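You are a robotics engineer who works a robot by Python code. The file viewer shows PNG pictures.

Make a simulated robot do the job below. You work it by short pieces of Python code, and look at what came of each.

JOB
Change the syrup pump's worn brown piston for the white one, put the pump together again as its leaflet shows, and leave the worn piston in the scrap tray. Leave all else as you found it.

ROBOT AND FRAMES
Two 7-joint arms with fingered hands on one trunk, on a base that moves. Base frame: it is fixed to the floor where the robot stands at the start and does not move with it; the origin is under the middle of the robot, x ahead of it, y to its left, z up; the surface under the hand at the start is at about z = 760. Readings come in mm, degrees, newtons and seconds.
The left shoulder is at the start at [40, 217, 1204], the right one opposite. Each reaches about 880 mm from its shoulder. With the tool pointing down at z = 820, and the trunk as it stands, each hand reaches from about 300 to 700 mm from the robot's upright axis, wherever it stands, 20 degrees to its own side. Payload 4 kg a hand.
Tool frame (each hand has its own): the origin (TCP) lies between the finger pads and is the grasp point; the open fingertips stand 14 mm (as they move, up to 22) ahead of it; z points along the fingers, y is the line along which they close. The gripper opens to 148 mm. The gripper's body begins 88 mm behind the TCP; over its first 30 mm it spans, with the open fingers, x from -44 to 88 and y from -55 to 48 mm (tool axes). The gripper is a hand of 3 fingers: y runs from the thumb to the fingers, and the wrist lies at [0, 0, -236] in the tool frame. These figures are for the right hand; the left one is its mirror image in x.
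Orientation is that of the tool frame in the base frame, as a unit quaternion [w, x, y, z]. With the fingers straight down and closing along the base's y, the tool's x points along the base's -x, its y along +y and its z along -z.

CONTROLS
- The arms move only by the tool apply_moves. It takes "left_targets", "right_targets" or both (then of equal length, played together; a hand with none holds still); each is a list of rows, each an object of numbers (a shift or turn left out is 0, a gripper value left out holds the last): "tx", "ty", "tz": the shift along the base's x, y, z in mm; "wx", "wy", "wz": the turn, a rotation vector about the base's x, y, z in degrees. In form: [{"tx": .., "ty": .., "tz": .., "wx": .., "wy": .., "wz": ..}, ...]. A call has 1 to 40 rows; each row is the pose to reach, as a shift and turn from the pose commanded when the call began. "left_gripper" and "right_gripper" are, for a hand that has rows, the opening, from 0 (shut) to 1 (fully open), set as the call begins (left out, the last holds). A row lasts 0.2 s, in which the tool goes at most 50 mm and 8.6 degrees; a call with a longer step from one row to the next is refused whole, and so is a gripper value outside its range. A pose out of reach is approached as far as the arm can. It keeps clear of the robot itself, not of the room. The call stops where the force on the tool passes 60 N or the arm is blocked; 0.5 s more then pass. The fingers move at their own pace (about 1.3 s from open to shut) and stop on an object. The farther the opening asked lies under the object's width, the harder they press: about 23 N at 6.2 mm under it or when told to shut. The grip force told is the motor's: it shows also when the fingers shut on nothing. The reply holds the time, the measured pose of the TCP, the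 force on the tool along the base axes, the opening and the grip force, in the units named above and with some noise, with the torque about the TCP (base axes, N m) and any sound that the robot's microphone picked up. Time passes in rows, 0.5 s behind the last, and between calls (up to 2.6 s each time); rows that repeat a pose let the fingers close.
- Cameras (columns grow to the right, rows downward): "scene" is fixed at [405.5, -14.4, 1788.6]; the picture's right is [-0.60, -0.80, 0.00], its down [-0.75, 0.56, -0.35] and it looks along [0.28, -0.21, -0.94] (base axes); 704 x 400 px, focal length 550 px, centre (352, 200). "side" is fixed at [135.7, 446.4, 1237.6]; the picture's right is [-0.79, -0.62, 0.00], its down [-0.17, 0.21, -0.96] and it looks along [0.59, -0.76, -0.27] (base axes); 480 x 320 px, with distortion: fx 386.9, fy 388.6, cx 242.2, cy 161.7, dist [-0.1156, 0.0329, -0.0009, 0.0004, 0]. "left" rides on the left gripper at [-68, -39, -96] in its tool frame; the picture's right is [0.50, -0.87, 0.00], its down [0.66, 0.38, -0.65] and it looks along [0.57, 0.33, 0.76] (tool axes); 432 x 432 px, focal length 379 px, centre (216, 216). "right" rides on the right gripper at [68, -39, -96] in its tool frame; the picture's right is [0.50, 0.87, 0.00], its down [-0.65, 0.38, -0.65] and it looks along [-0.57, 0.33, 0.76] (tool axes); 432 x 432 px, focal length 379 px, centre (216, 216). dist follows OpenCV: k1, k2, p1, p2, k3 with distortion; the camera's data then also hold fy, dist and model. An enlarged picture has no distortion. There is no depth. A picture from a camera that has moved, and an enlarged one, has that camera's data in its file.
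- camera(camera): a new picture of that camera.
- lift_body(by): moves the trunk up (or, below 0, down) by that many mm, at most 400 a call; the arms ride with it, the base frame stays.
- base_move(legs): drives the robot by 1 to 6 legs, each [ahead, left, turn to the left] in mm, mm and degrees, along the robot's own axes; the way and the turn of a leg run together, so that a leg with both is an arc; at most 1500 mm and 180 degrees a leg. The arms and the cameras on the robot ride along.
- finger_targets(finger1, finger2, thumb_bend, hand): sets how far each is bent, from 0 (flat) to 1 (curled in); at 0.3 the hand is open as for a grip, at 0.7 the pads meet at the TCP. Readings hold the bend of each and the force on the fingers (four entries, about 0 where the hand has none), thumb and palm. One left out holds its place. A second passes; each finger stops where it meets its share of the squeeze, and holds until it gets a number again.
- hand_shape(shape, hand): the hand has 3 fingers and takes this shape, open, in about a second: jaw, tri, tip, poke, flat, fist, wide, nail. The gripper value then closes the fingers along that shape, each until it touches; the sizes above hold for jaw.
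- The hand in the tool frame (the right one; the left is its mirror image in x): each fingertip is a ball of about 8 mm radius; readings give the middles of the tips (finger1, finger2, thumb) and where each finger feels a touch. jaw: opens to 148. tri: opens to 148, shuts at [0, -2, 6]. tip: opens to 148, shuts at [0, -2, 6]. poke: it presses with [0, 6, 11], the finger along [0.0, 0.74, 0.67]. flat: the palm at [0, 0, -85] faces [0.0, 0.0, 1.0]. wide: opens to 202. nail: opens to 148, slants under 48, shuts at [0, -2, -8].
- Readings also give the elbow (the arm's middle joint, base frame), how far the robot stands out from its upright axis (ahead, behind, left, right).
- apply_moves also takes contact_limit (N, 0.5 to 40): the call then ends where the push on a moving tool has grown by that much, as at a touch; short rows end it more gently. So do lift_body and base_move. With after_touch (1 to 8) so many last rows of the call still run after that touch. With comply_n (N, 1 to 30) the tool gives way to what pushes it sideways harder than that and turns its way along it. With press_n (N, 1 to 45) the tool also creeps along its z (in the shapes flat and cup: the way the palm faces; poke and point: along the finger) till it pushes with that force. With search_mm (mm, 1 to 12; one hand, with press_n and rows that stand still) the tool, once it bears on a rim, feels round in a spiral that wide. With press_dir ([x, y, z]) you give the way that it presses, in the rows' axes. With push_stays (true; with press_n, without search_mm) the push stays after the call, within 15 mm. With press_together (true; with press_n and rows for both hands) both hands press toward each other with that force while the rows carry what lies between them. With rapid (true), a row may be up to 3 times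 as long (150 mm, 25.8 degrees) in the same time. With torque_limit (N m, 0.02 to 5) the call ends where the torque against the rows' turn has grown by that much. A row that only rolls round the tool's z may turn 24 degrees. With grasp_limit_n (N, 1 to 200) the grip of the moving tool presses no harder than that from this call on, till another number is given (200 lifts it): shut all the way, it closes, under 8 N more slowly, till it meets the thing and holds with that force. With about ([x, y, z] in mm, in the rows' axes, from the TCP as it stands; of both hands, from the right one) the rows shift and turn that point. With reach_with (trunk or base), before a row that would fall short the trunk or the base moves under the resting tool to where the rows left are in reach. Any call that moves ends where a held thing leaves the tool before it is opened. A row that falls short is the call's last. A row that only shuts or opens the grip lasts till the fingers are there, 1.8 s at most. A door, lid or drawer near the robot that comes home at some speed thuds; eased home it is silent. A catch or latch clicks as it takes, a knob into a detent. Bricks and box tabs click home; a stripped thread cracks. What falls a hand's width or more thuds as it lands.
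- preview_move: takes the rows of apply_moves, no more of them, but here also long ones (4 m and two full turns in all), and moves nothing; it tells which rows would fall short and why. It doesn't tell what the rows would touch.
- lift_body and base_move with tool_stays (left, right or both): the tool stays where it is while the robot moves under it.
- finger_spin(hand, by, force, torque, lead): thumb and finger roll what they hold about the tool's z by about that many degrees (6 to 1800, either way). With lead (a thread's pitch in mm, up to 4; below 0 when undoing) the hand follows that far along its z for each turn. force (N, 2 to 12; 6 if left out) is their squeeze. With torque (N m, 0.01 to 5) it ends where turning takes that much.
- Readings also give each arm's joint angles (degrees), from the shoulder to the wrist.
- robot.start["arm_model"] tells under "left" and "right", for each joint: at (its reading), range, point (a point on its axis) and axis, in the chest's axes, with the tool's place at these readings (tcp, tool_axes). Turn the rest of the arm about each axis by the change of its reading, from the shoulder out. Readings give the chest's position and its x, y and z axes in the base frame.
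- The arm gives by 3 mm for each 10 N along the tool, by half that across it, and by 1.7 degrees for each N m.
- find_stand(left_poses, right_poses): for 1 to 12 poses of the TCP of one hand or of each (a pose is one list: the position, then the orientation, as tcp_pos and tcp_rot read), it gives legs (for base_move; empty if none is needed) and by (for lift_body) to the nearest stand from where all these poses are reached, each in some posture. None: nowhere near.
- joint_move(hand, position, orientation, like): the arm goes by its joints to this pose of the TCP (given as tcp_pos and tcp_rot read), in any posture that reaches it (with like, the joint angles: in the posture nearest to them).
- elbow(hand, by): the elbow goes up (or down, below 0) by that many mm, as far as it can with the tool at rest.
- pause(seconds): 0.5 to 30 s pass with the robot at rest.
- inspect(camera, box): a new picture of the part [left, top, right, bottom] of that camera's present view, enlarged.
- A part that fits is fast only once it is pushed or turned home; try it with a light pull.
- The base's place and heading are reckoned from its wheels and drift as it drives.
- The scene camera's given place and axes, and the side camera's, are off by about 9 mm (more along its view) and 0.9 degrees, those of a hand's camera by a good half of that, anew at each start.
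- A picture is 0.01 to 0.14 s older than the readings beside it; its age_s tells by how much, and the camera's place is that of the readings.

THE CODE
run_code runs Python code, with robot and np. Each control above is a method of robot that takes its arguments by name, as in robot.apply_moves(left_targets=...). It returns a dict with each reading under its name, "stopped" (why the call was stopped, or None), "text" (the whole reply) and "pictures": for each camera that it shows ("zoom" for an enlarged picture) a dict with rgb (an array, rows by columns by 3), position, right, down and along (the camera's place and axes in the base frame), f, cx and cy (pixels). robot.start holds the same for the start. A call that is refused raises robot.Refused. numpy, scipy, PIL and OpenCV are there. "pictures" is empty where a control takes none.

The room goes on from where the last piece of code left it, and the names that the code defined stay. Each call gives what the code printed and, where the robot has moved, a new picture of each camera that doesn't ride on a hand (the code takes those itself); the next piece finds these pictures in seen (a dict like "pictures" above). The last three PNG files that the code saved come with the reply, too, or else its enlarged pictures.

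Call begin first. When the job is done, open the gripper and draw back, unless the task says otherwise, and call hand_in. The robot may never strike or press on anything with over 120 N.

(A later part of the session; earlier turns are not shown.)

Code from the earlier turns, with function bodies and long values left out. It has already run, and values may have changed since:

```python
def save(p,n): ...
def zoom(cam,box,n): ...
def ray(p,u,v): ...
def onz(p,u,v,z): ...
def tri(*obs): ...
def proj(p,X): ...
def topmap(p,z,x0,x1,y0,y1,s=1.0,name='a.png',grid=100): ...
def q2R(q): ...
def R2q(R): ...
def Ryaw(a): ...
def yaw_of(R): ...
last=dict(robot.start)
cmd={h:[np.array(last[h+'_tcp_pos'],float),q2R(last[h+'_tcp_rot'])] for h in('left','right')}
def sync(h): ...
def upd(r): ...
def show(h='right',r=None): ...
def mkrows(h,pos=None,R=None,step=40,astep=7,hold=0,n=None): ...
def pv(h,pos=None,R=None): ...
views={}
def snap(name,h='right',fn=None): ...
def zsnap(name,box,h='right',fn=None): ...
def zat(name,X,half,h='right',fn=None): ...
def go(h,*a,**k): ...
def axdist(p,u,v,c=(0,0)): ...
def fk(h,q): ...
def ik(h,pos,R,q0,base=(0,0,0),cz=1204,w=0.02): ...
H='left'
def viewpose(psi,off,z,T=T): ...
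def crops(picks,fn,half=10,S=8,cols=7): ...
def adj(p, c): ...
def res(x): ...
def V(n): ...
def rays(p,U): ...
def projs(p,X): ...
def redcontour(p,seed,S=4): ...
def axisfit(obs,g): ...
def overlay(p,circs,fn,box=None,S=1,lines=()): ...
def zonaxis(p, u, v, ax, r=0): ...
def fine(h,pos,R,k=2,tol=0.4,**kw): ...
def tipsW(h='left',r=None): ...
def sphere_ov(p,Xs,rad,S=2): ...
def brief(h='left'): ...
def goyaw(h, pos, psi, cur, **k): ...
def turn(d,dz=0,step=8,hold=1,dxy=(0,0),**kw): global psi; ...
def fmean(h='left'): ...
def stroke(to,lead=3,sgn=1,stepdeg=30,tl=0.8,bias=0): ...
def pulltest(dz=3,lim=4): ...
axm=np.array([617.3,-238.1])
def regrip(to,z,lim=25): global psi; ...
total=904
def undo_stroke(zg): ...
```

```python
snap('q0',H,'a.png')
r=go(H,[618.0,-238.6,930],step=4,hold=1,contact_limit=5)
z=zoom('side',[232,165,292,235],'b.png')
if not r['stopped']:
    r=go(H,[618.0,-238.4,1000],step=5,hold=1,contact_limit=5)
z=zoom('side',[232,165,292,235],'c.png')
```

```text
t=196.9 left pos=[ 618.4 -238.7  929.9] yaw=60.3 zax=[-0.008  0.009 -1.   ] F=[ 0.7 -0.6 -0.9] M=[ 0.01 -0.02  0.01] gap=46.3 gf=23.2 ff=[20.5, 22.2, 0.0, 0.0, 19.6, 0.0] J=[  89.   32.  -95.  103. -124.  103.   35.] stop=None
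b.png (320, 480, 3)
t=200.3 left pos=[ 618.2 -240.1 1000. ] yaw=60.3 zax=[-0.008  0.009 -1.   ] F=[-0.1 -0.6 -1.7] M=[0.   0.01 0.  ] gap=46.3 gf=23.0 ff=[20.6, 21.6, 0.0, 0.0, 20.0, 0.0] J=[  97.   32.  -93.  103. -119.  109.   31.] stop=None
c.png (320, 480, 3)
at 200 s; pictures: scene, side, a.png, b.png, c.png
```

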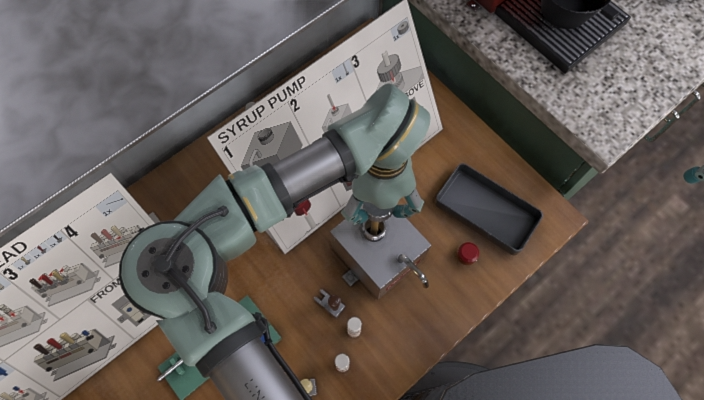

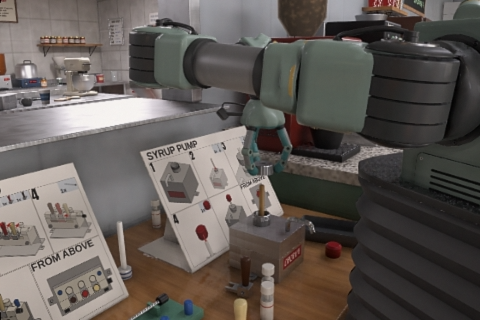

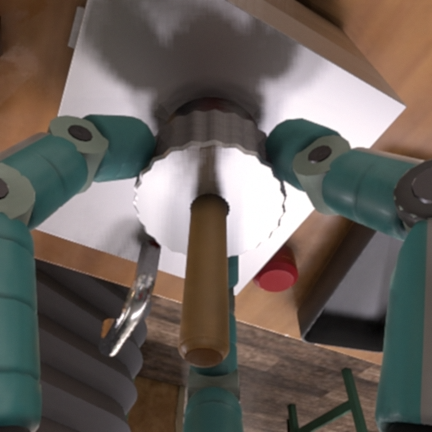

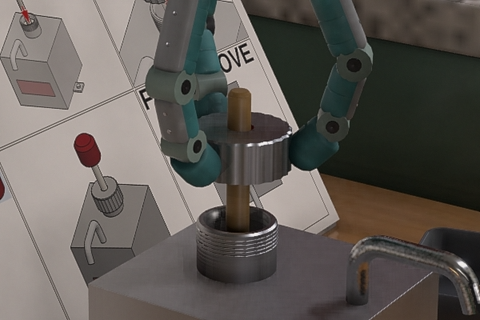

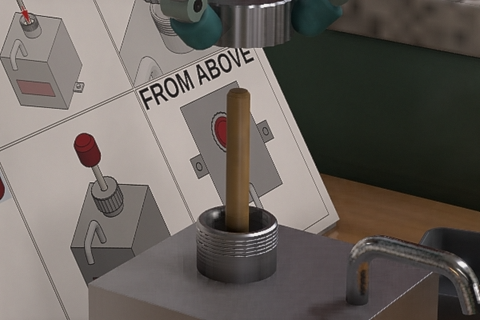

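```python
CO=np.array([432,-312.])
go(H,[600,-245,1020],hold=0)
go(H,[*CO,1000],Ryaw(-11)); psi=-11
rows,_,_=mkrows(H,[*CO,775]); print(robot.preview_move(left_targets=rows)['text'])
go(H,[*CO,900],step=25); 
snap('q1',H,'a.png')
```

```text
t=201.1 left pos=[ 600.3 -246.3 1019.6] yaw=60.2 zax=[-0.005  0.009 -1.   ] F=[-0.4  0.6 -0.2] M=[-0.01 -0.02 -0.01] gap=46.3 gf=23.3 ff=[20.7, 21.5, 0.0, 0.1, 20.1, 0.0] J=[  99.   31.  -92.  105. -118.  111.   34.] stop=None
t=204.0 left pos=[ 432.4 -312.5  999.5] yaw=-11.0 zax=[-0.006  0.003 -1.   ] F=[ 1.1  0.1 -1.2] M=[-0.05  0.    0.02] gap=46.3 gf=22.5 ff=[20.4, 21.6, 0.0, 0.0, 20.0, 0.1] J=[ 100.   12.  -93.  120. -114.  102.    0.] stop=None
every row is in reach
left fingertips at the last pose, as now bent (base frame): [[460.0, -302.0, 770.0], [408.0, -291.0, 771.0], [426.0, -341.0, 770.0]]
t=205.2 left pos=[ 431.5 -311.7  899.6] yaw=-11.0 zax=[-0.006  0.005 -1.   ] F=[ 0.1 -0.6 -1.4] M=[-0.02 -0.02  0.01] gap=46.3 gf=22.7 ff=[20.5, 21.4, 0.0, 0.1, 20.0, 0.0] J=[  90.   11. -101.  119. -125.   96.    4.] stop=None
at 205 s; pictures: scene, side, a.png
```

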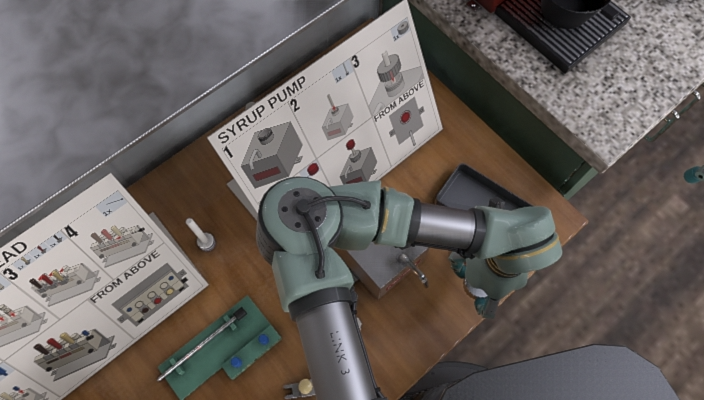

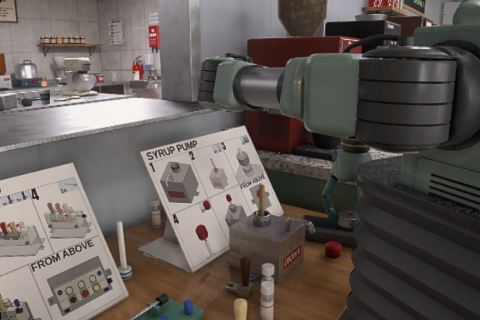

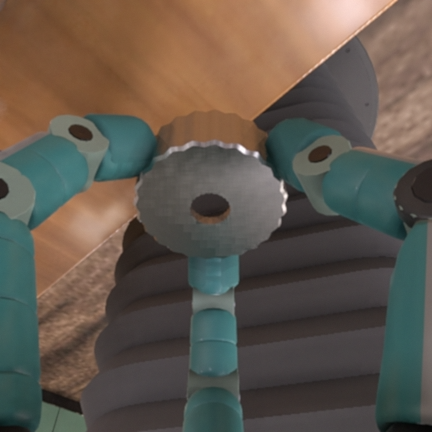

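```python
p=V('q1');print([onz(p,u,v,760).round() for u,v in[(396,2),(255,118),(60,275)]])
go(H,[*CO,795],step=15); print(last['left_elbow'])
r=go(H,[*CO,766],step=1.5,hold=0,contact_limit=3)
upd(robot.pause(seconds=0.6));print(last['left_mean force'],last['left_tcp_pos'],last['left_finger forces'])
snap('q2',H,'a.png')
z=zoom('side',[310,225,380,295],'b.png')
```

```text
[array([ 389., -410.,  760.]), array([ 383., -307.,  760.]), array([373., -61., 760.])]
t=207.0 left pos=[ 431.3 -311.8  795.4] yaw=-11.0 zax=[-0.006  0.005 -1.   ] F=[-0.3 -0.2 -1. ] M=[-0.02 -0.02 -0.01] gap=46.3 gf=22.9 ff=[20.4, 21.2, 0.0, 0.0, 20.0, 0.0] J=[  79.   10. -110.  112. -135.   89.    5.] stop=None
[588.5, -94.8, 1114.1]
t=210.7 left pos=[ 431.3 -311.9  775.8] yaw=-11.0 zax=[-0.006  0.005 -1.   ] F=[ 0.6 -0.5 -1.1] M=[-0.02 -0.01  0.02] gap=46.3 gf=23.2 ff=[20.5, 21.3, 0.1, 0.0, 20.0, 0.0] J=[  77.    9. -111.  110. -136.   87.    5.] stop=stopped in row 16 (left hand): the force on the tool changed by as much as was asked; the commanded pose now lies on the row's line, as far along as the tool got
[-0.37, 0.35, -1.36] [431.3, -311.9, 775.9] [20.7, 21.2, 0.0, 0.0, 20.1, 0.1]
b.png (320, 480, 3)
at 211 s; pictures: scene, side, a.png, b.png
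```

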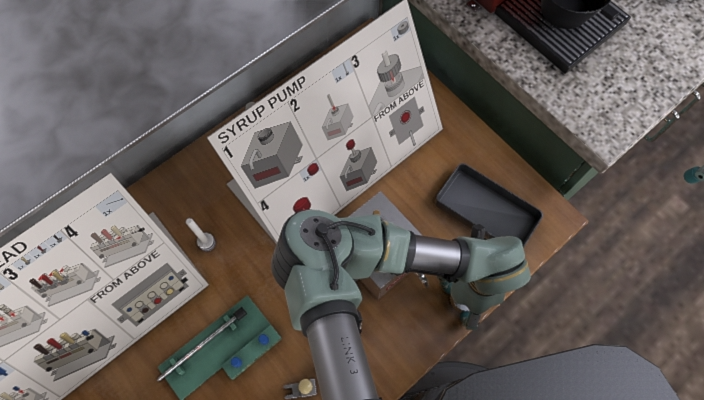

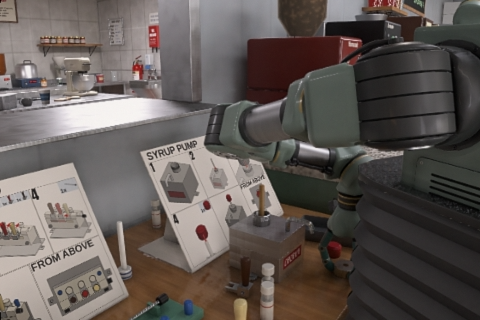

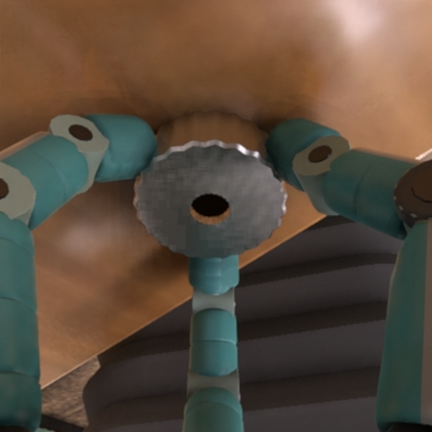

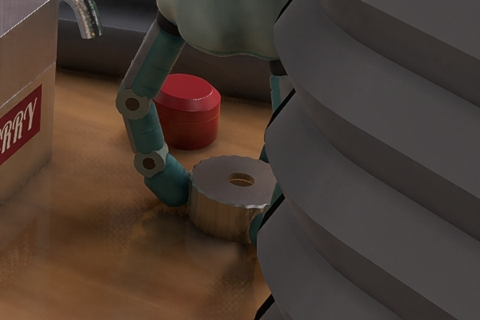

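```python
COpose=np.array(last['left_tcp_pos'])
go(H,grip=0.42,hold=3)
go(H,cmd[H][0]+[0,0,50],step=10)
snap('q3',H,'a.png')
go(H,[*CO,1020],step=35)
goyaw(H,[*axm,1020],150,-11); psi=150
go(H,[*axm,1000],hold=3,grip=0.3)
snap('p0',H,'b.png')
zat('p1',[*axm,890],50,H,'c.png')
```

```text
t=213.1 left pos=[ 431.6 -311.6  775.7] yaw=-11.0 zax=[-0.006  0.003 -1.   ] F=[ 0.  -0.1  0.7] M=[0.01 0.01 0.03] gap=62.8 gf=0.1 ff=[0.1, 0.1, 0.0, 0.1, 0.0, 0.0] J=[  77.    9. -111.  110. -136.   87.    5.] stop=None
t=214.6 left pos=[ 430.7 -311.3  826.8] yaw=-11.0 zax=[-0.006  0.003 -1.   ] F=[ 0.4 -0.5  0.4] M=[ 0.01 -0.04 -0.02] gap=62.8 gf=0.1 ff=[0.1, 0.1, 0.0, 0.0, 0.0, 0.1] J=[  82.   10. -108.  115. -132.   91.    6.] stop=None
t=216.5 left pos=[ 433.  -311.  1019.3] yaw=-11.0 zax=[-0.006  0.003 -1.   ] F=[-0.5 -0.3  0. ] M=[-0.01 -0.02 -0.03] gap=62.8 gf=0.0 ff=[0.0, 0.0, 0.0, 0.1, 0.1, 0.0] J=[ 103.   12.  -91.  119. -110.  103.   -1.] stop=None
t=222.4 left pos=[ 617.8 -237.9 1020.1] yaw=150.1 zax=[-0.004  0.001 -1.   ] F=[-0.4 -0.1 -0.3] M=[-0.01 -0.02  0.02] gap=62.8 gf=0.0 ff=[0.0, 0.1, 0.0, 0.0, 0.1, 0.0] J=[  93.   32.  -82.  103. -128.  122.  115.] stop=None
t=223.6 left pos=[ 616.5 -237.2  999.8] yaw=150.0 zax=[-0.006  0.002 -1.   ] F=[-0.1  0.3 -0.4] M=[-0.02 -0.02 -0.01] gap=39.9 gf=0.0 ff=[0.0, 0.0, 0.0, 0.1, 0.0, 0.1] J=[  90.   32.  -82.  104. -129.  120.  116.] stop=None
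at 224 s; pictures: scene, side, a.png, b.png, c.png
```

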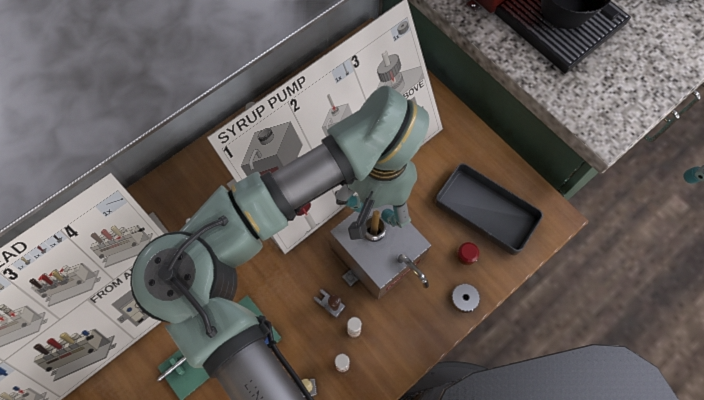

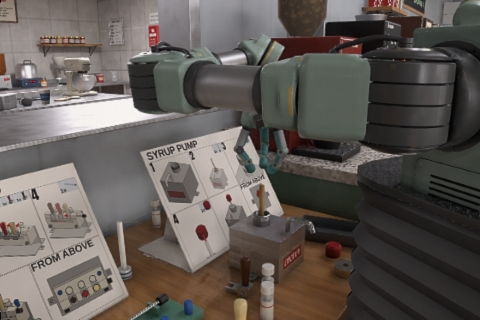

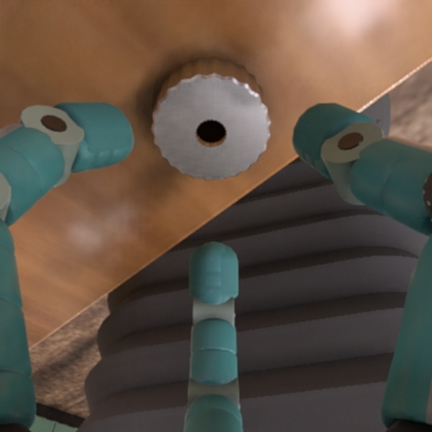

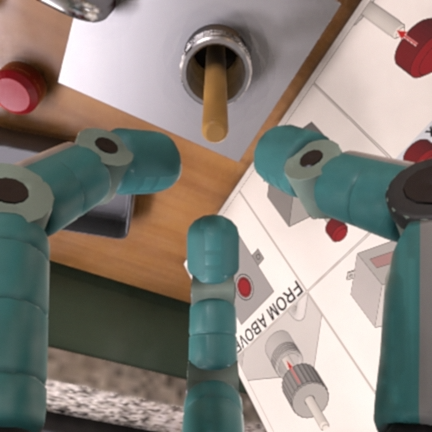

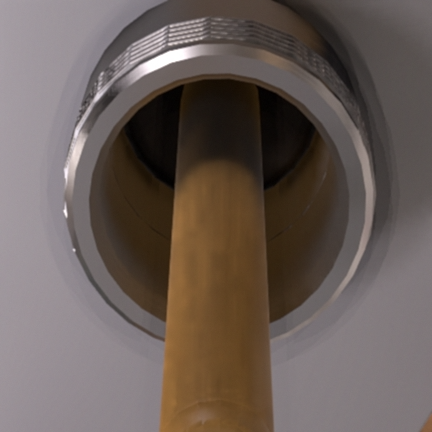

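```python
p=V('p1')
for z in(882,885,888):
    P=np.array([onz(p,u,v,z) for u,v in[(89,200),(350,200),(220,73),(128,111),(310,108),(118,285),(320,283)]])
    A=np.c_[2*P[:,:2],np.ones(len(P))];s=np.linalg.lstsq(A,(P[:,:2]**2).sum(1),rcond=None)[0];print(z,s[:2].round(1),np.sqrt(s[2]+s[:2]@s[:2]).round(1))
print('rod top',onz(V('p0'),215,131,958),onz(V('p0'),215,131,961))
go(H,[617.8,-238,960],step=10,hold=0)
go(H,[617.8,-238,941],step=5,hold=2,contact_limit=4)
r=go(H,grip=0,hold=4,grasp_limit_n=15)
print([l for l in r['text'].split('\n') if l.startswith('left') and ('tips' in l or 'touch' in l or 'mean' in l)])
snap('p2',H,'a.png')
z=zoom('side',[232,165,292,235],'b.png')
```

```text
882 [ 619.2 -239.4] 17.4
885 [ 618.6 -238.5] 17.1
888 [ 618.1 -237.5] 16.9
rod top [ 617.13996717 -235.61423239  958.        ] [ 616.35793626 -234.21999559  961.        ]
t=225.0 left pos=[ 619.  -238.1  958.7] yaw=150.0 zax=[-0.006  0.002 -1.   ] F=[-0.6 -0.8 -0.2] M=[-0.02  0.02  0.03] gap=44.3 gf=0.0 ff=[0.0, 0.0, 0.0, 0.1, 0.1, 0.0] J=[  84.   32.  -82.  104. -134.  118.  116.] stop=None
t=226.5 left pos=[ 619.1 -237.9  940.5] yaw=150.0 zax=[-0.006  0.002 -1.   ] F=[ 0.4  0.1 -0.4] M=[-0.03  0.02 -0.01] gap=44.3 gf=0.0 ff=[0.0, 0.1, 0.1, 0.0, 0.0, 0.1] J=[  82.   32.  -82.  104. -135.  117.  117.] stop=None
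t=228.6 left pos=[ 619.2 -238.   940.7] yaw=150.0 zax=[-0.006  0.002 -1.   ] F=[ 0.  -0.3  0.2] M=[-0.03  0.01 -0.01] gap=7.4 gf=10.6 ff=[10.5, 10.0, 0.1, 0.0, 9.8, 0.0] J=[  82.   32.  -82.  104. -135.  117.  117.] stop=None
['left_mean force: [-0.02, -0.16, 0.04]', 'left_fingertips: [[-9.1, 5.6, 5.7], [8.5, 6.4, 5.8], [0.0, -11.4, 6.6]]', 'left_touch: [[-5.4, 2.2, 6.5], [4.4, 2.9, 5.5], [-0.4, -6.2, 6.0]]']
b.png (320, 480, 3)
at 229 s; pictures: scene, side, a.png, b.png
```

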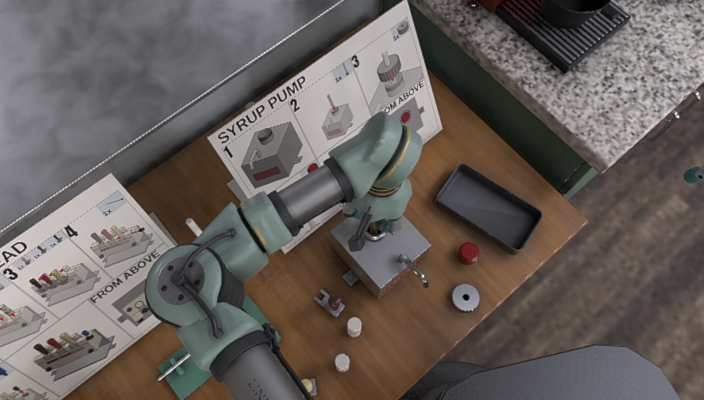

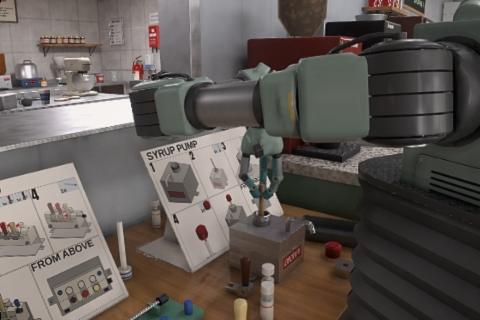

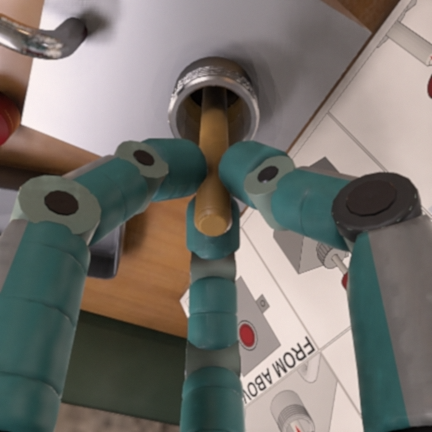

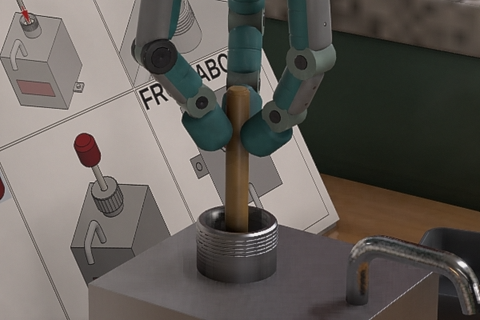

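```python
r=go(H,[618,-238,985],step=4,hold=1,contact_limit=5)
z=zoom('side',[232,155,292,235],'a.png')
if not r['stopped']: r=go(H,[618,-238,1025],step=4,hold=1,contact_limit=5)
z=zoom('side',[232,145,292,235],'b.png')
snap('p3',H,'c.png')
```

```text
t=231.7 left pos=[ 617.8 -238.1  984.2] yaw=150.0 zax=[-0.006  0.002 -1.   ] F=[ 0.7 -1.2 -0.5] M=[0.01 0.03 0.  ] gap=7.4 gf=10.7 ff=[10.5, 9.8, 0.0, 0.1, 9.7, 0.0] J=[  87.   32.  -81.  104. -132.  120.  115.] stop=None
a.png (320, 480, 3)
t=234.5 left pos=[ 618.  -238.9 1024.8] yaw=150.0 zax=[-0.006  0.002 -1.   ] F=[0.1 0.5 0.2] M=[ 0.02 -0.05 -0.03] gap=7.6 gf=15.3 ff=[13.9, 12.1, 0.1, 0.0, 13.4, 0.1] J=[  92.   32.  -81.  103. -129.  124.  113.] stop=None
b.png (320, 480, 3)
at 235 s; pictures: scene, side, a.png, b.png, c.png
```

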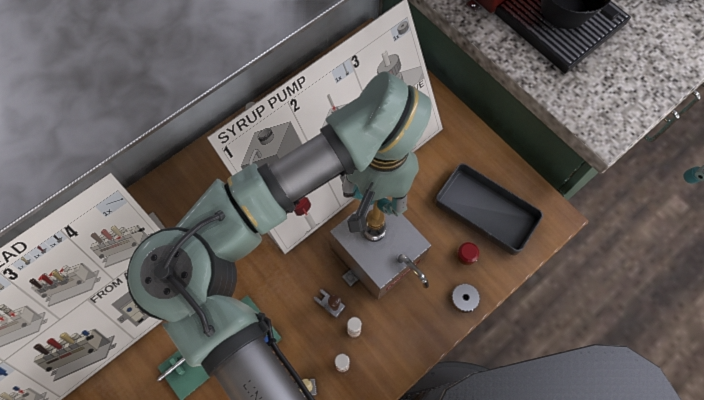

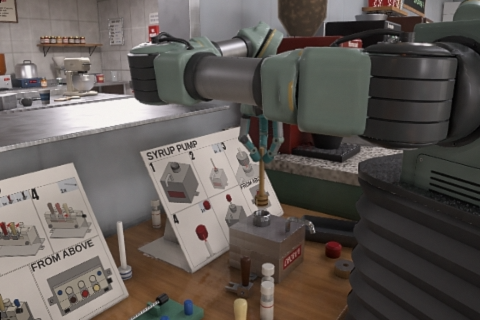

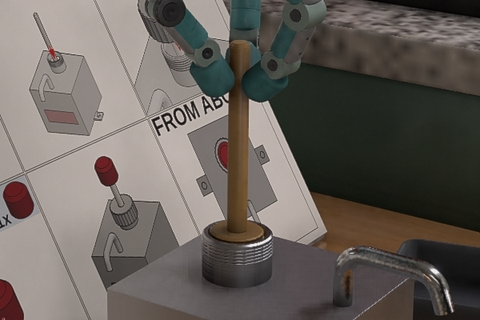

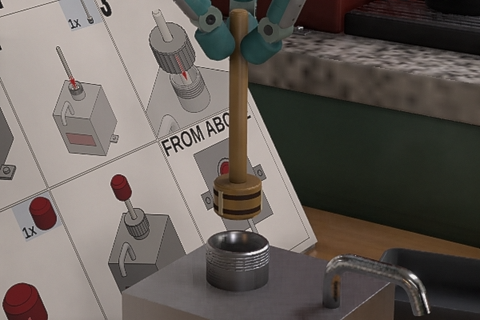

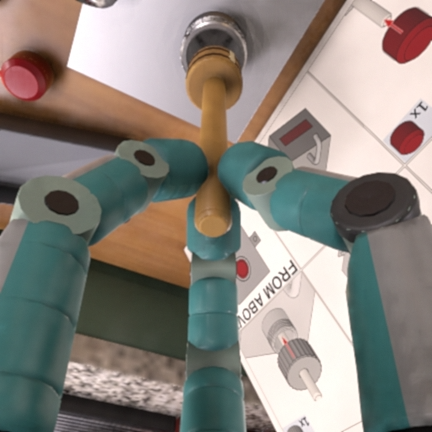

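```python
zat('p4',[618,-238,900],50,H,'a.png')
go(H,[615,-245,1045],hold=0)
TR=np.array([560,-452.])
go(H,[*TR,1030],Ryaw(130),step=25); psi=130
go(H,[*TR,940],step=20,hold=3)
p=snap('t0',H,'b.png')
overlay(V('t0'),[(*TR,763,16)],'c.png',S=2);print(last['left_elbow'])
```

```text
t=235.3 left pos=[ 616.1 -245.4 1044. ] yaw=150.0 zax=[-0.006  0.002 -1.   ] F=[ 0.  -0.5 -0.1] M=[-0.02 -0.02  0.  ] gap=7.6 gf=15.0 ff=[13.8, 12.2, 0.0, 0.0, 13.3, 0.0] J=[  94.   30.  -80.  101. -128.  125.  113.] stop=None
t=237.8 left pos=[ 559.9 -451.9 1029.7] yaw=130.4 zax=[-0.     0.009 -1.   ] F=[-0.2 -0.6  0.2] M=[-0.02 -0.01 -0.01] gap=7.6 gf=15.4 ff=[13.5, 12.4, 0.1, 0.1, 13.3, 0.0] J=[  96.   -3.  -86.   67. -126.  118.   97.] stop=None
t=239.7 left pos=[ 560.  -452.1  939.9] yaw=130.4 zax=[-0.     0.009 -1.   ] F=[ 0.7 -0.3 -0.1] M=[-0.01  0.01  0.  ] gap=7.6 gf=15.8 ff=[14.8, 13.4, 0.0, 0.0, 13.6, 0.0] J=[  86.   -3.  -88.   69. -131.  111.  101.] stop=None
[557.7, -168.5, 1178.5]
at 240 s; pictures: scene, side, a.png, b.png, c.png
```

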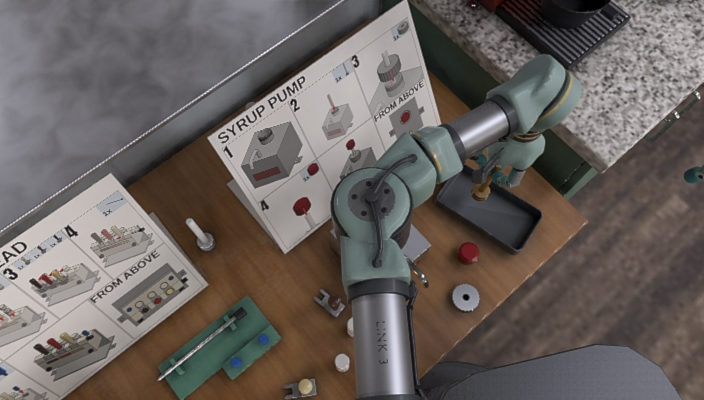

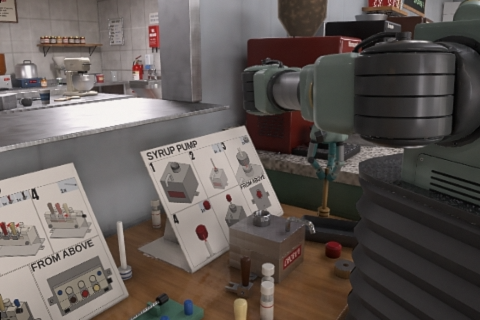

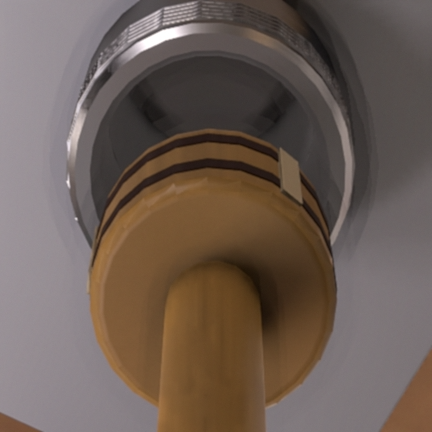

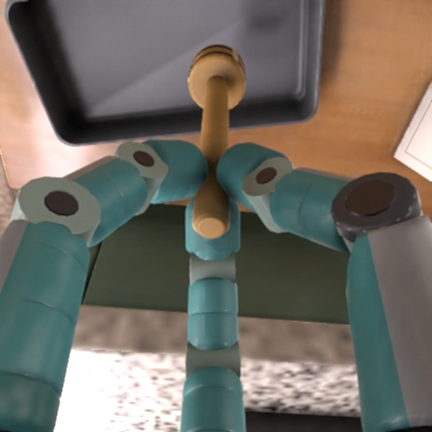

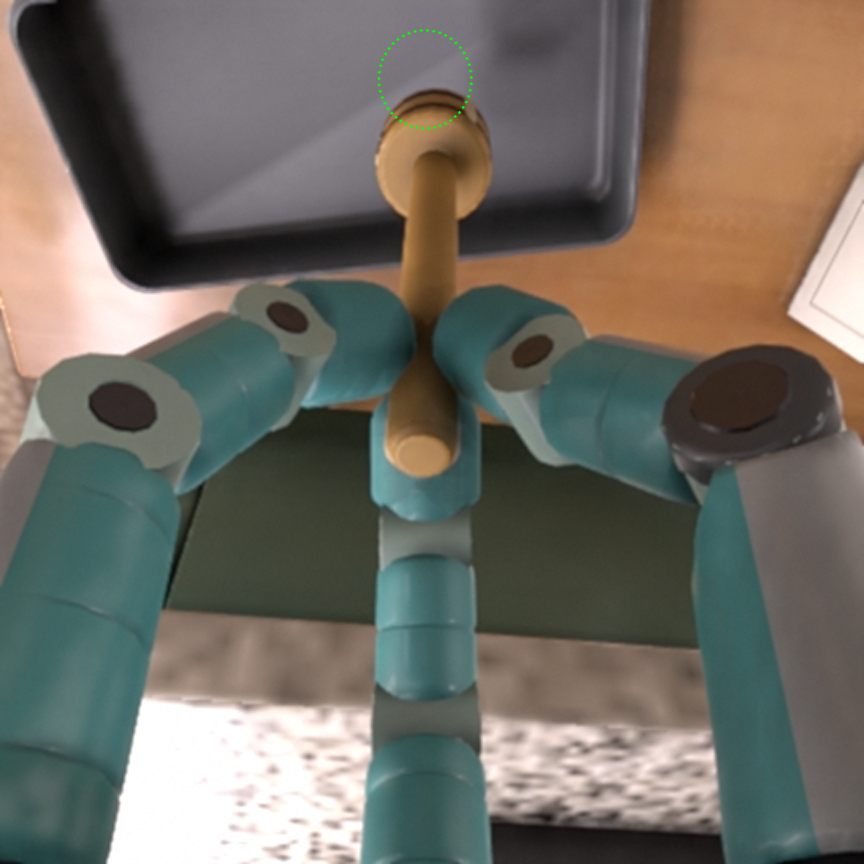

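```python
go(H,[*TR,898],step=10,hold=1)
r=go(H,[*TR,872],step=1.5,hold=0,contact_limit=2.5)
upd(robot.pause(seconds=0.6));print(last['left_mean force'],last['left_tcp_pos'])
snap('t1',H,'a.png')
```

```text
t=241.2 left pos=[ 561.6 -452.1  897.3] yaw=130.4 zax=[-0.     0.009 -1.   ] F=[-0.1 -0.2 -0.7] M=[ 0.02  0.03 -0.02] gap=7.7 gf=15.1 ff=[14.7, 13.5, 0.0, 0.0, 13.6, 0.0] J=[  82.   -3.  -88.   67. -134.  108.  101.] stop=None
t=244.2 left pos=[ 560.5 -452.5  884. ] yaw=130.4 zax=[-0.     0.009 -1.   ] F=[-0.3 -0.7 -0.5] M=[ 0.   -0.03  0.  ] gap=7.7 gf=15.2 ff=[15.5, 13.9, 0.0, 0.0, 13.6, 0.0] J=[  80.   -3.  -88.   67. -134.  107.  102.] stop=stopped in row 13 (left hand): the force on the tool changed by as much as was asked; the commanded pose now lies on the row's line, as far along as the tool got
[0.24, 0.09, 0.17] [560.1, -452.9, 883.4]
at 245 s; pictures: scene, side, a.png
```

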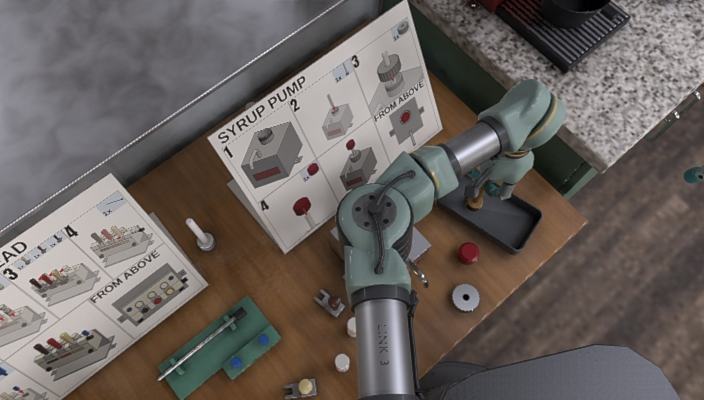

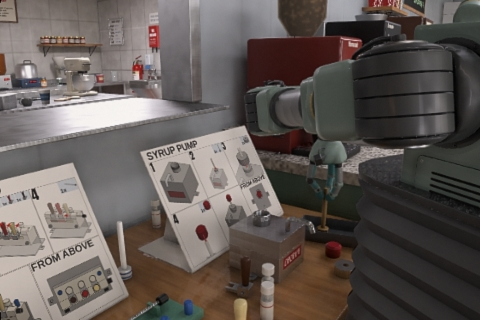

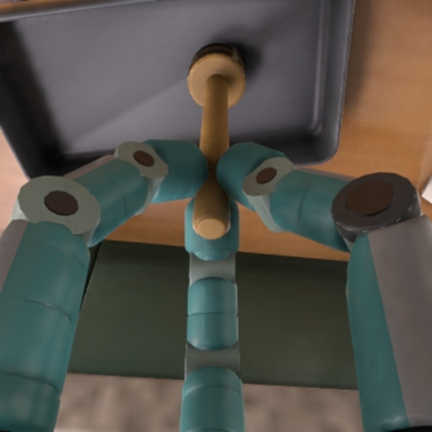

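```python
go(H,grip=0.3,hold=3)
go(H,cmd[H][0]+[0,0,70],step=10)
snap('t2',H,'a.png')
go(H,[*TR,1030],step=35,hold=0)
go(H,[618,-238,1060],Ryaw(150),step=30); psi=150
go(H,[618,-238,1050],hold=3)
zat('b0',[618,-238,880],36,H,'b.png')
```

```text
t=246.7 left pos=[ 560.2 -453.   883. ] yaw=130.4 zax=[-0.     0.009 -1.   ] F=[-0.1  0.7  0.3] M=[ 0.01 -0.01  0.01] gap=45.3 gf=0.1 ff=[0.0, 0.0, 0.0, 0.1, 0.0, 0.0] J=[  80.   -4.  -88.   66. -134.  107.  101.] stop=None
t=248.8 left pos=[ 560.4 -453.6  953.6] yaw=130.4 zax=[-0.     0.009 -1.   ] F=[-0.5  0.8  0.4] M=[0.   0.   0.02] gap=45.3 gf=0.0 ff=[0.1, 0.0, 0.1, 0.1, 0.0, 0.0] J=[  88.   -3.  -87.   68. -130.  113.  100.] stop=None
t=250.0 left pos=[ 560.1 -452.4 1030.6] yaw=130.4 zax=[-0.     0.009 -1.   ] F=[0.5 0.1 0. ] M=[-0.01 -0.02 -0.02] gap=45.3 gf=0.0 ff=[0.0, 0.0, 0.0, 0.0, 0.0, 0.1] J=[  96.   -3.  -86.   67. -126.  118.   96.] stop=None
t=252.4 left pos=[ 618.1 -239.1 1058.9] yaw=149.5 zax=[-0.001 -0.004 -1.   ] F=[-0.2 -0.5  0.1] M=[ 0.   -0.02  0.02] gap=45.3 gf=0.0 ff=[0.1, 0.1, 0.0, 0.0, 0.0, 0.1] J=[  96.   32.  -81.  102. -126.  125.  112.] stop=None
t=253.2 left pos=[ 617.3 -238.  1049.8] yaw=149.5 zax=[-0.001 -0.004 -1.   ] F=[0.5 0.5 0.8] M=[ 0.02  0.   -0.03] gap=45.3 gf=0.1 ff=[0.0, 0.0, 0.1, 0.1, 0.0, 0.0] J=[  95.   32.  -81.  102. -127.  125.  112.] stop=None
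at 253 s; pictures: scene, side, a.png, b.png
```

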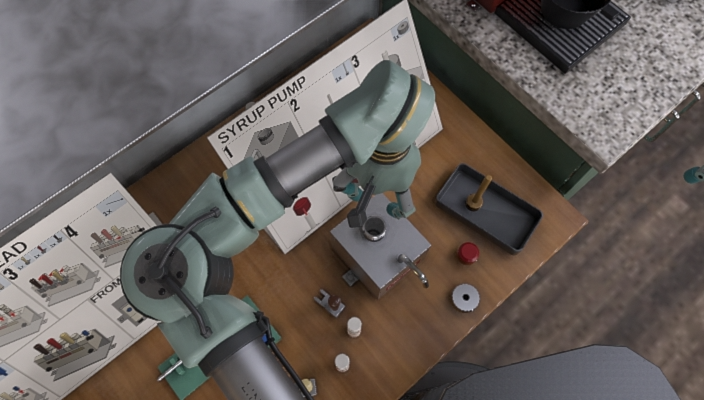

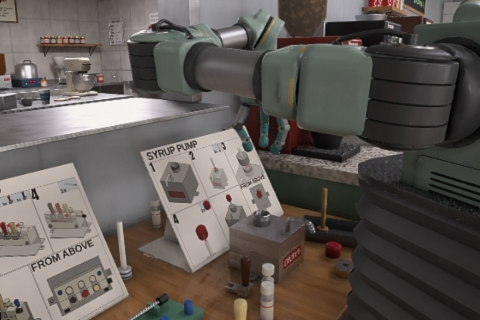

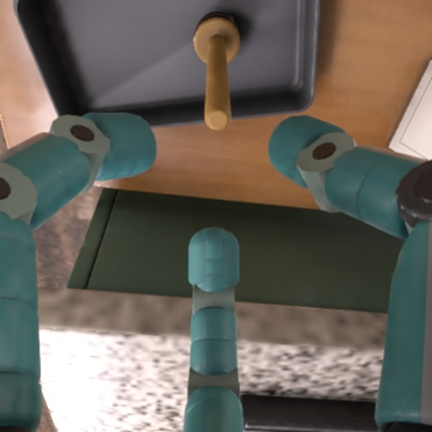

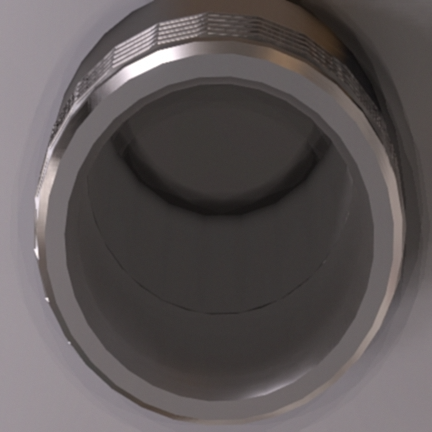

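```python
WP=np.array([814,18.])
go(H,[660,-100,1075],Ryaw(170),step=30,grip=1.0,hold=0)
for i,(ps,off,z) in enumerate([(170,70,1075),(210,90,1075),(232,110,1075)]):
    go(H,viewpose(ps,off,z,WP),Ryaw(ps),hold=4,step=30); psi=ps
    snap('w%d'%i,H,'abc'[i]+'.png')
```

```text
t=254.9 left pos=[ 661.4  -98.9 1073.9] yaw=169.7 zax=[ 0.002 -0.004 -1.   ] F=[0.6 0.1 0.4] M=[0.04 0.   0.04] gap=146.8 gf=0.0 ff=[0.1, 0.0, 0.0, 0.1, 0.0, 0.0] J=[  99.   52.  -81.  107. -127.  129.  115.] stop=None
t=257.9 left pos=[ 760.8   63.3 1074.6] yaw=169.7 zax=[ 0.001 -0.008 -1.   ] F=[ 0.  -0.4 -0.4] M=[-0.01 -0.01 -0.01] gap=146.8 gf=0.1 ff=[0.1, 0.0, 0.1, 0.0, 0.0, 0.0] J=[ 106.   65.  -92.   85. -130.  128.   80.] stop=None
t=259.9 left pos=[ 723.5   17.7 1074.8] yaw=-150.5 zax=[ 0.003  0.003 -1.   ] F=[0.2 0.1 0.2] M=[-0.02  0.    0.04] gap=146.8 gf=0.0 ff=[0.0, 0.1, 0.0, 0.1, 0.0, 0.0] J=[ 100.   63.  -82.   96. -134.  134.  128.] stop=None
t=261.6 left pos=[ 711.9  -23.7 1074.5] yaw=-128.4 zax=[ 0.005  0.003 -1.   ] F=[-0.5  0.5 -0.6] M=[-0.01  0.    0.03] gap=146.8 gf=0.0 ff=[0.0, 0.0, 0.0, 0.0, 0.0, 0.0] J=[  95.   59.  -76.   98. -137.  137.  155.] stop=None
at 262 s; pictures: scene, side, a.png, b.png, c.png
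```

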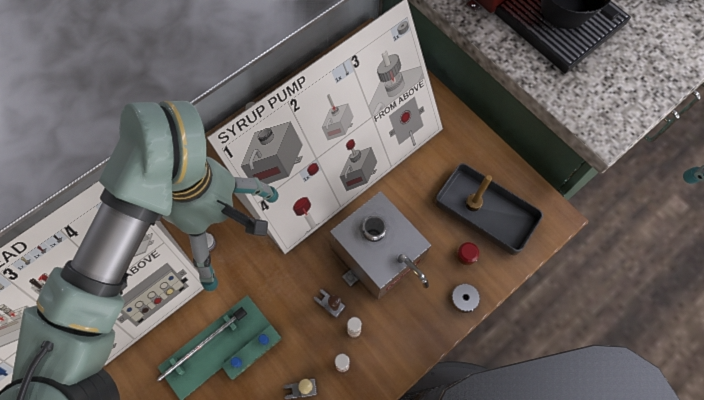

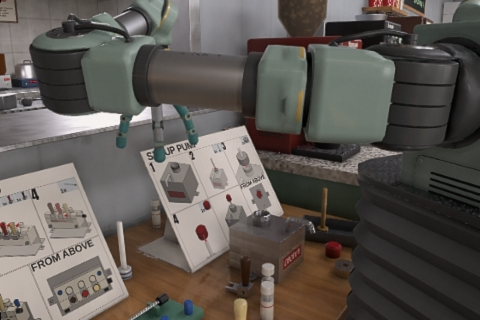

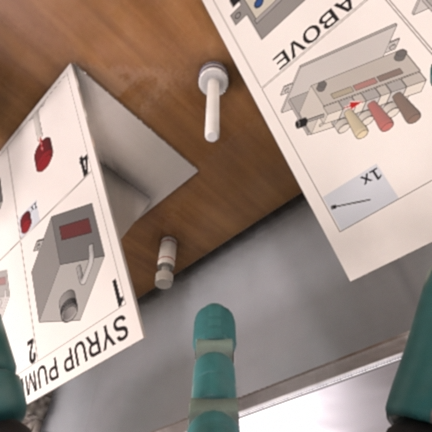

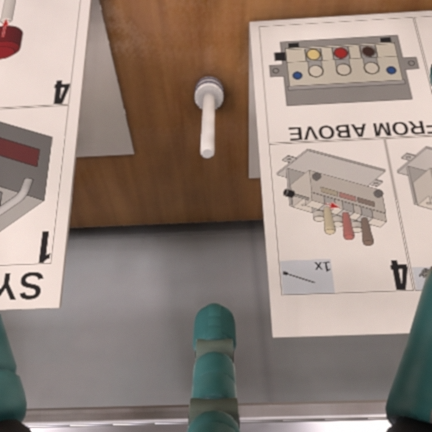

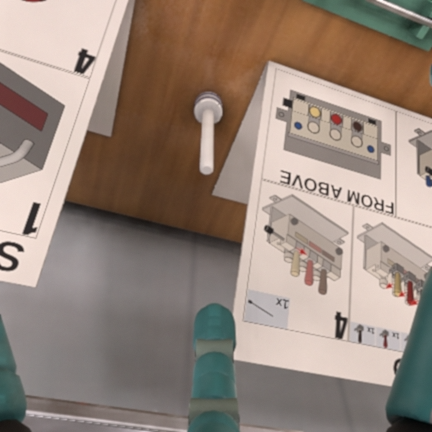

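```python
w0,w1,w2=V('w0'),V('w1'),V('w2')
print('rod top',tri((w0,212,135),(w1,207,152),(w2,206,169)))
print('head top',tri((w0,213,81),(w1,208.5,97),(w2,208,110)))
L2T=tri((w0,351,281),(w1,272,337),(w2,233,361));L2B=onz(w1,249,22,763),onz(w2,269,61,763)
L1T=tri((w0,143,337),(w1,60,308),(w2,36,287));print(L2T,L2B,L1T,onz(w0,72,63,763))
print('wall foot',onz(w1,70,229,760),onz(w1,262,221,760),'wall top',[onz(w1,150,406,z) for z in(1000,1050)])
print(tri((w1,262,221),(w2,240,241)))
zat('w3',[814,18,840],50,H,'a.png')
```

```text
rod top (array([817.8,  10.9, 891.3]), [0.6, 1.2, 0.8])
head top (array([817.4,  10.4, 775.7]), [0.5, 2.1, 1.7])
(array([ 889.3,   61.7, 1027.9]), [1.1, 1.8, 1.3]) (array([746.75762287,  52.8431302 , 763.        ]), array([745.35266403,  51.76573126, 763.        ])) (array([ 857.8,  -86.6, 1023.9]), [0.8, 1.5, 1.1]) [709.50407181 -97.25513173 763.        ]
wall foot [1032.19146552 -198.80857119  760.        ] [1016.16875919   87.66690355  760.        ] wall top [array([1072.20380492,  -52.18045556, 1000.        ]), array([ 950.32609355,  -31.75974419, 1050.        ])]
(array([858.7,  59.3, 930.5]), [3.6, 3.6])
at 262 s; pictures: a.png
```

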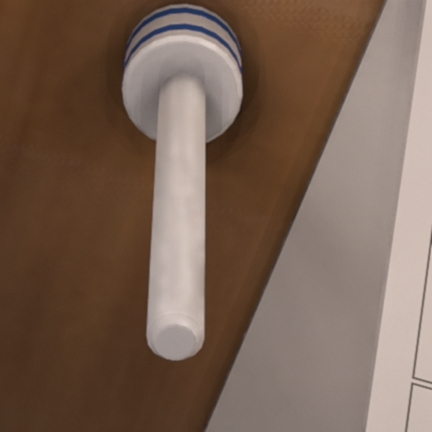

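```python
WP=np.array([817.5,10.6])
go(H,[770,0,1070],Ryaw(218),grip=0.24,hold=4); psi=218
rows,_,_=mkrows(H,[*WP,884]); print(robot.preview_move(left_targets=rows)['text'])
go(H,[785,2,970],step=20,hold=0)
go(H,[*WP,935],step=5,hold=3,contact_limit=3)
snap('w4',H,'a.png')
z=zoom('side',[70,130,190,290],'b.png')
print(onz(V('w4'),216,150,896))
```

```text
t=263.6 left pos=[ 7.703e+02 -9.000e-01  1.070e+03] yaw=-142.2 zax=[ 0.004 -0.005 -1.   ] F=[-0.4  0.2  0.5] M=[-0.01  0.03  0.  ] gap=38.8 gf=0.4 ff=[0.1, 0.1, 0.1, 0.1, 0.0, 0.1] J=[  98.   57.  -82.   83. -136.  132.  131.] stop=None
every row is in reach
left fingertips at the last pose, as now bent (base frame): [[807.0, -13.0, 878.0], [844.0, 15.0, 878.0], [800.0, 34.0, 877.0]]
t=265.3 left pos=[784.3   1.7 969.2] yaw=-142.2 zax=[ 0.002 -0.006 -1.   ] F=[-0.5 -0.3  0.3] M=[-0.01  0.01  0.  ] gap=35.9 gf=0.0 ff=[0.0, 0.0, 0.0, 0.0, 0.0, 0.0] J=[  83.   57.  -77.   82. -134.  118.  138.] stop=None
t=268.0 left pos=[818.6  10.  934. ] yaw=-142.2 zax=[ 0.004 -0.005 -1.   ] F=[ 0.4 -0.2  0.2] M=[0.03 0.03 0.  ] gap=35.9 gf=0.0 ff=[0.0, 0.0, 0.0, 0.0, 0.0, 0.0] J=[  80.   53.  -77.   71. -134.  112.  133.] stop=None
b.png (320, 480, 3)
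[820.28690079  10.09555824 896.        ]
at 268 s; pictures: scene, side, a.png, b.png
```

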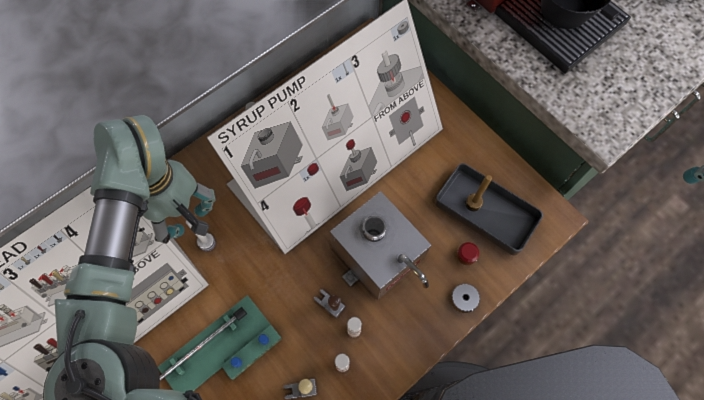

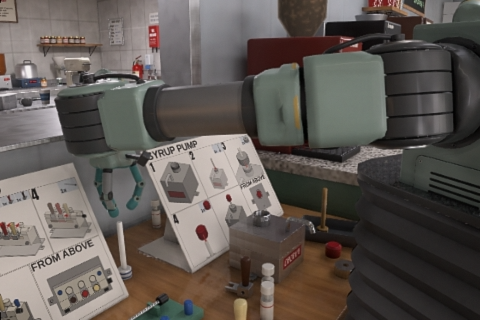

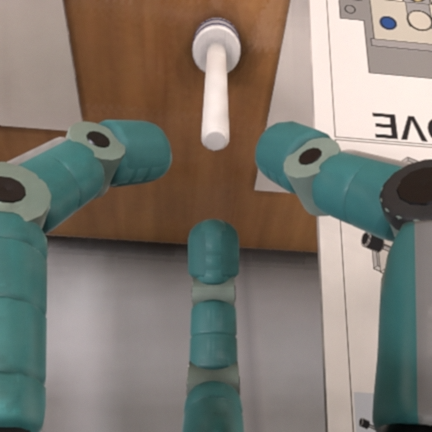

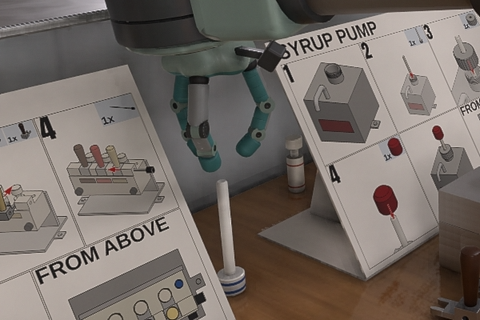

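```python
print(onz(V('w4'),215,142,896),onz(V('w4'),216.5,49,780))
r=go(H,[817.3,10.6,884],step=4,hold=2,contact_limit=2.5)
snap('w5',H,'a.png')
if not r['stopped']:
    r=go(H,grip=0,hold=4,grasp_limit_n=15)
    print([l for l in r['text'].split('\n') if l.startswith('left') and ('tips' in l or 'touch' in l or 'mean' in l)])
snap('w6',H,'b.png')
z=zoom('side',[80,170,170,290],'c.png')
```

```text
[816.55944969   9.14645881 896.        ] [815.38583979   8.69935863 780.        ]
t=271.2 left pos=[817.5  10.2 882.5] yaw=-142.2 zax=[ 0.004 -0.005 -1.   ] F=[-0.7  0.   0.8] M=[0.01 0.   0.05] gap=35.9 gf=0.1 ff=[0.1, 0.1, 0.0, 0.0, 0.0, 0.0] J=[  74.   52.  -75.   69. -133.  106.  135.] stop=None
t=273.6 left pos=[817.5  10.3 882.5] yaw=-142.2 zax=[ 0.004 -0.005 -1.   ] F=[ 1.   0.1 -0.7] M=[-0.03  0.02  0.01] gap=9.2 gf=15.4 ff=[13.4, 13.6, 0.0, 0.1, 13.5, 0.0] J=[  74.   52.  -75.   69. -133.  106.  135.] stop=None
['left_mean force: [0.08, 0.23, -0.02]', 'left_fingertips: [[-10.2, 6.2, 5.2], [7.6, 4.9, 5.7], [-0.6, -11.7, 4.9]]', 'left_touch: [[-5.4, 3.2, 5.8], [3.6, 1.8, 6.2], [-0.8, -7.3, 5.5]]']
c.png (320, 480, 3)
at 274 s; pictures: scene, side, a.png, b.png, c.png
```

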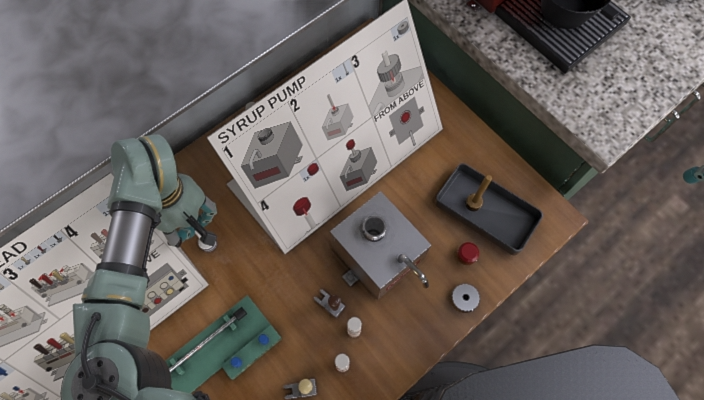

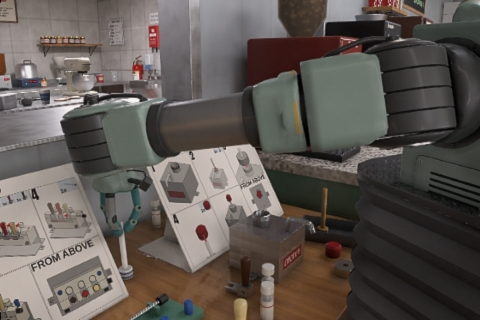

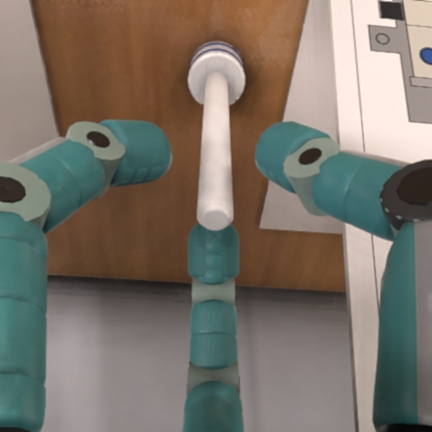

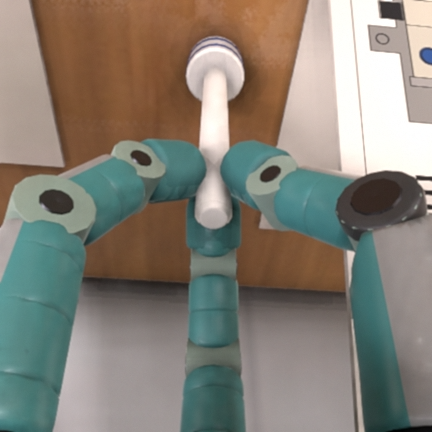

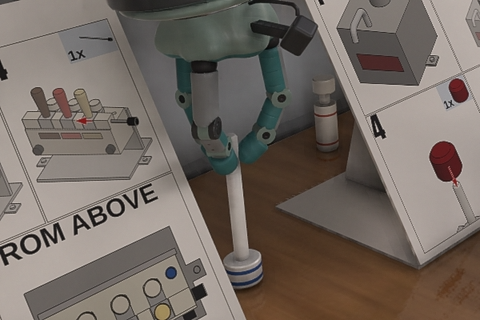

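```python
r=go(H,[815,8,930],step=5,hold=0,contact_limit=4)
go(H,[770,-5,1050],step=20,hold=0)
go(H,[700,-60,1060],Ryaw(190),step=20,hold=0)
go(H,[618.3,-238.3,1050],Ryaw(150),step=20,hold=2); psi=150
go(H,[618.3,-238.3,1025],step=10,hold=3)
zat('i0',[618,-238,895],45,H,'a.png')
z=zoom('side',[242,180,282,230],'b.png'); views['s_i0']=z
z=zoom('side',[222,130,302,230],'c.png'); views['s_i1']=z
```

```text
t=276.2 left pos=[814.9   7.8 930.3] yaw=-142.2 zax=[ 0.004 -0.005 -1.   ] F=[ 0.3 -0.9 -0.2] M=[0.01 0.   0.02] gap=9.2 gf=14.6 ff=[13.5, 13.5, 0.0, 0.1, 13.5, 0.0] J=[  79.   53.  -77.   71. -134.  112.  134.] stop=None
t=278.1 left pos=[ 769.8   -5.9 1050.4] yaw=-142.2 zax=[ 0.004 -0.005 -1.   ] F=[-0.7  0.4 -1.4] M=[0.   0.   0.01] gap=9.2 gf=15.1 ff=[13.9, 12.8, 0.0, 0.0, 13.8, 0.1] J=[  95.   57.  -80.   84. -136.  130.  134.] stop=None
t=280.0 left pos=[ 701.1  -60.6 1060. ] yaw=-170.5 zax=[ 0.004 -0.004 -1.   ] F=[-0.4 -0.6 -0.8] M=[-0.02 -0.01  0.02] gap=9.2 gf=15.4 ff=[13.7, 12.6, 0.0, 0.0, 13.7, 0.0] J=[  96.   56.  -80.  100. -131.  130.  124.] stop=None
t=282.7 left pos=[ 618.2 -237.3 1050.1] yaw=149.7 zax=[ 0.003 -0.005 -1.   ] F=[ 1.  -0.2 -0.6] M=[-0.02 -0.01  0.01] gap=9.1 gf=15.2 ff=[13.5, 12.5, 0.0, 0.1, 13.9, 0.0] J=[  95.   32.  -81.  102. -127.  125.  113.] stop=None
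t=284.0 left pos=[ 619.1 -237.9 1025.5] yaw=149.7 zax=[ 0.003 -0.005 -1.   ] F=[ 0.1 -0.5  0. ] M=[-0.03  0.02  0.06] gap=9.1 gf=14.8 ff=[13.5, 12.4, 0.0, 0.0, 13.9, 0.0] J=[  92.   32.  -81.  103. -128.  123.  114.] stop=None
b.png (320, 480, 3)
c.png (320, 480, 3)
at 284 s; pictures: scene, side, a.png, b.png, c.png
```

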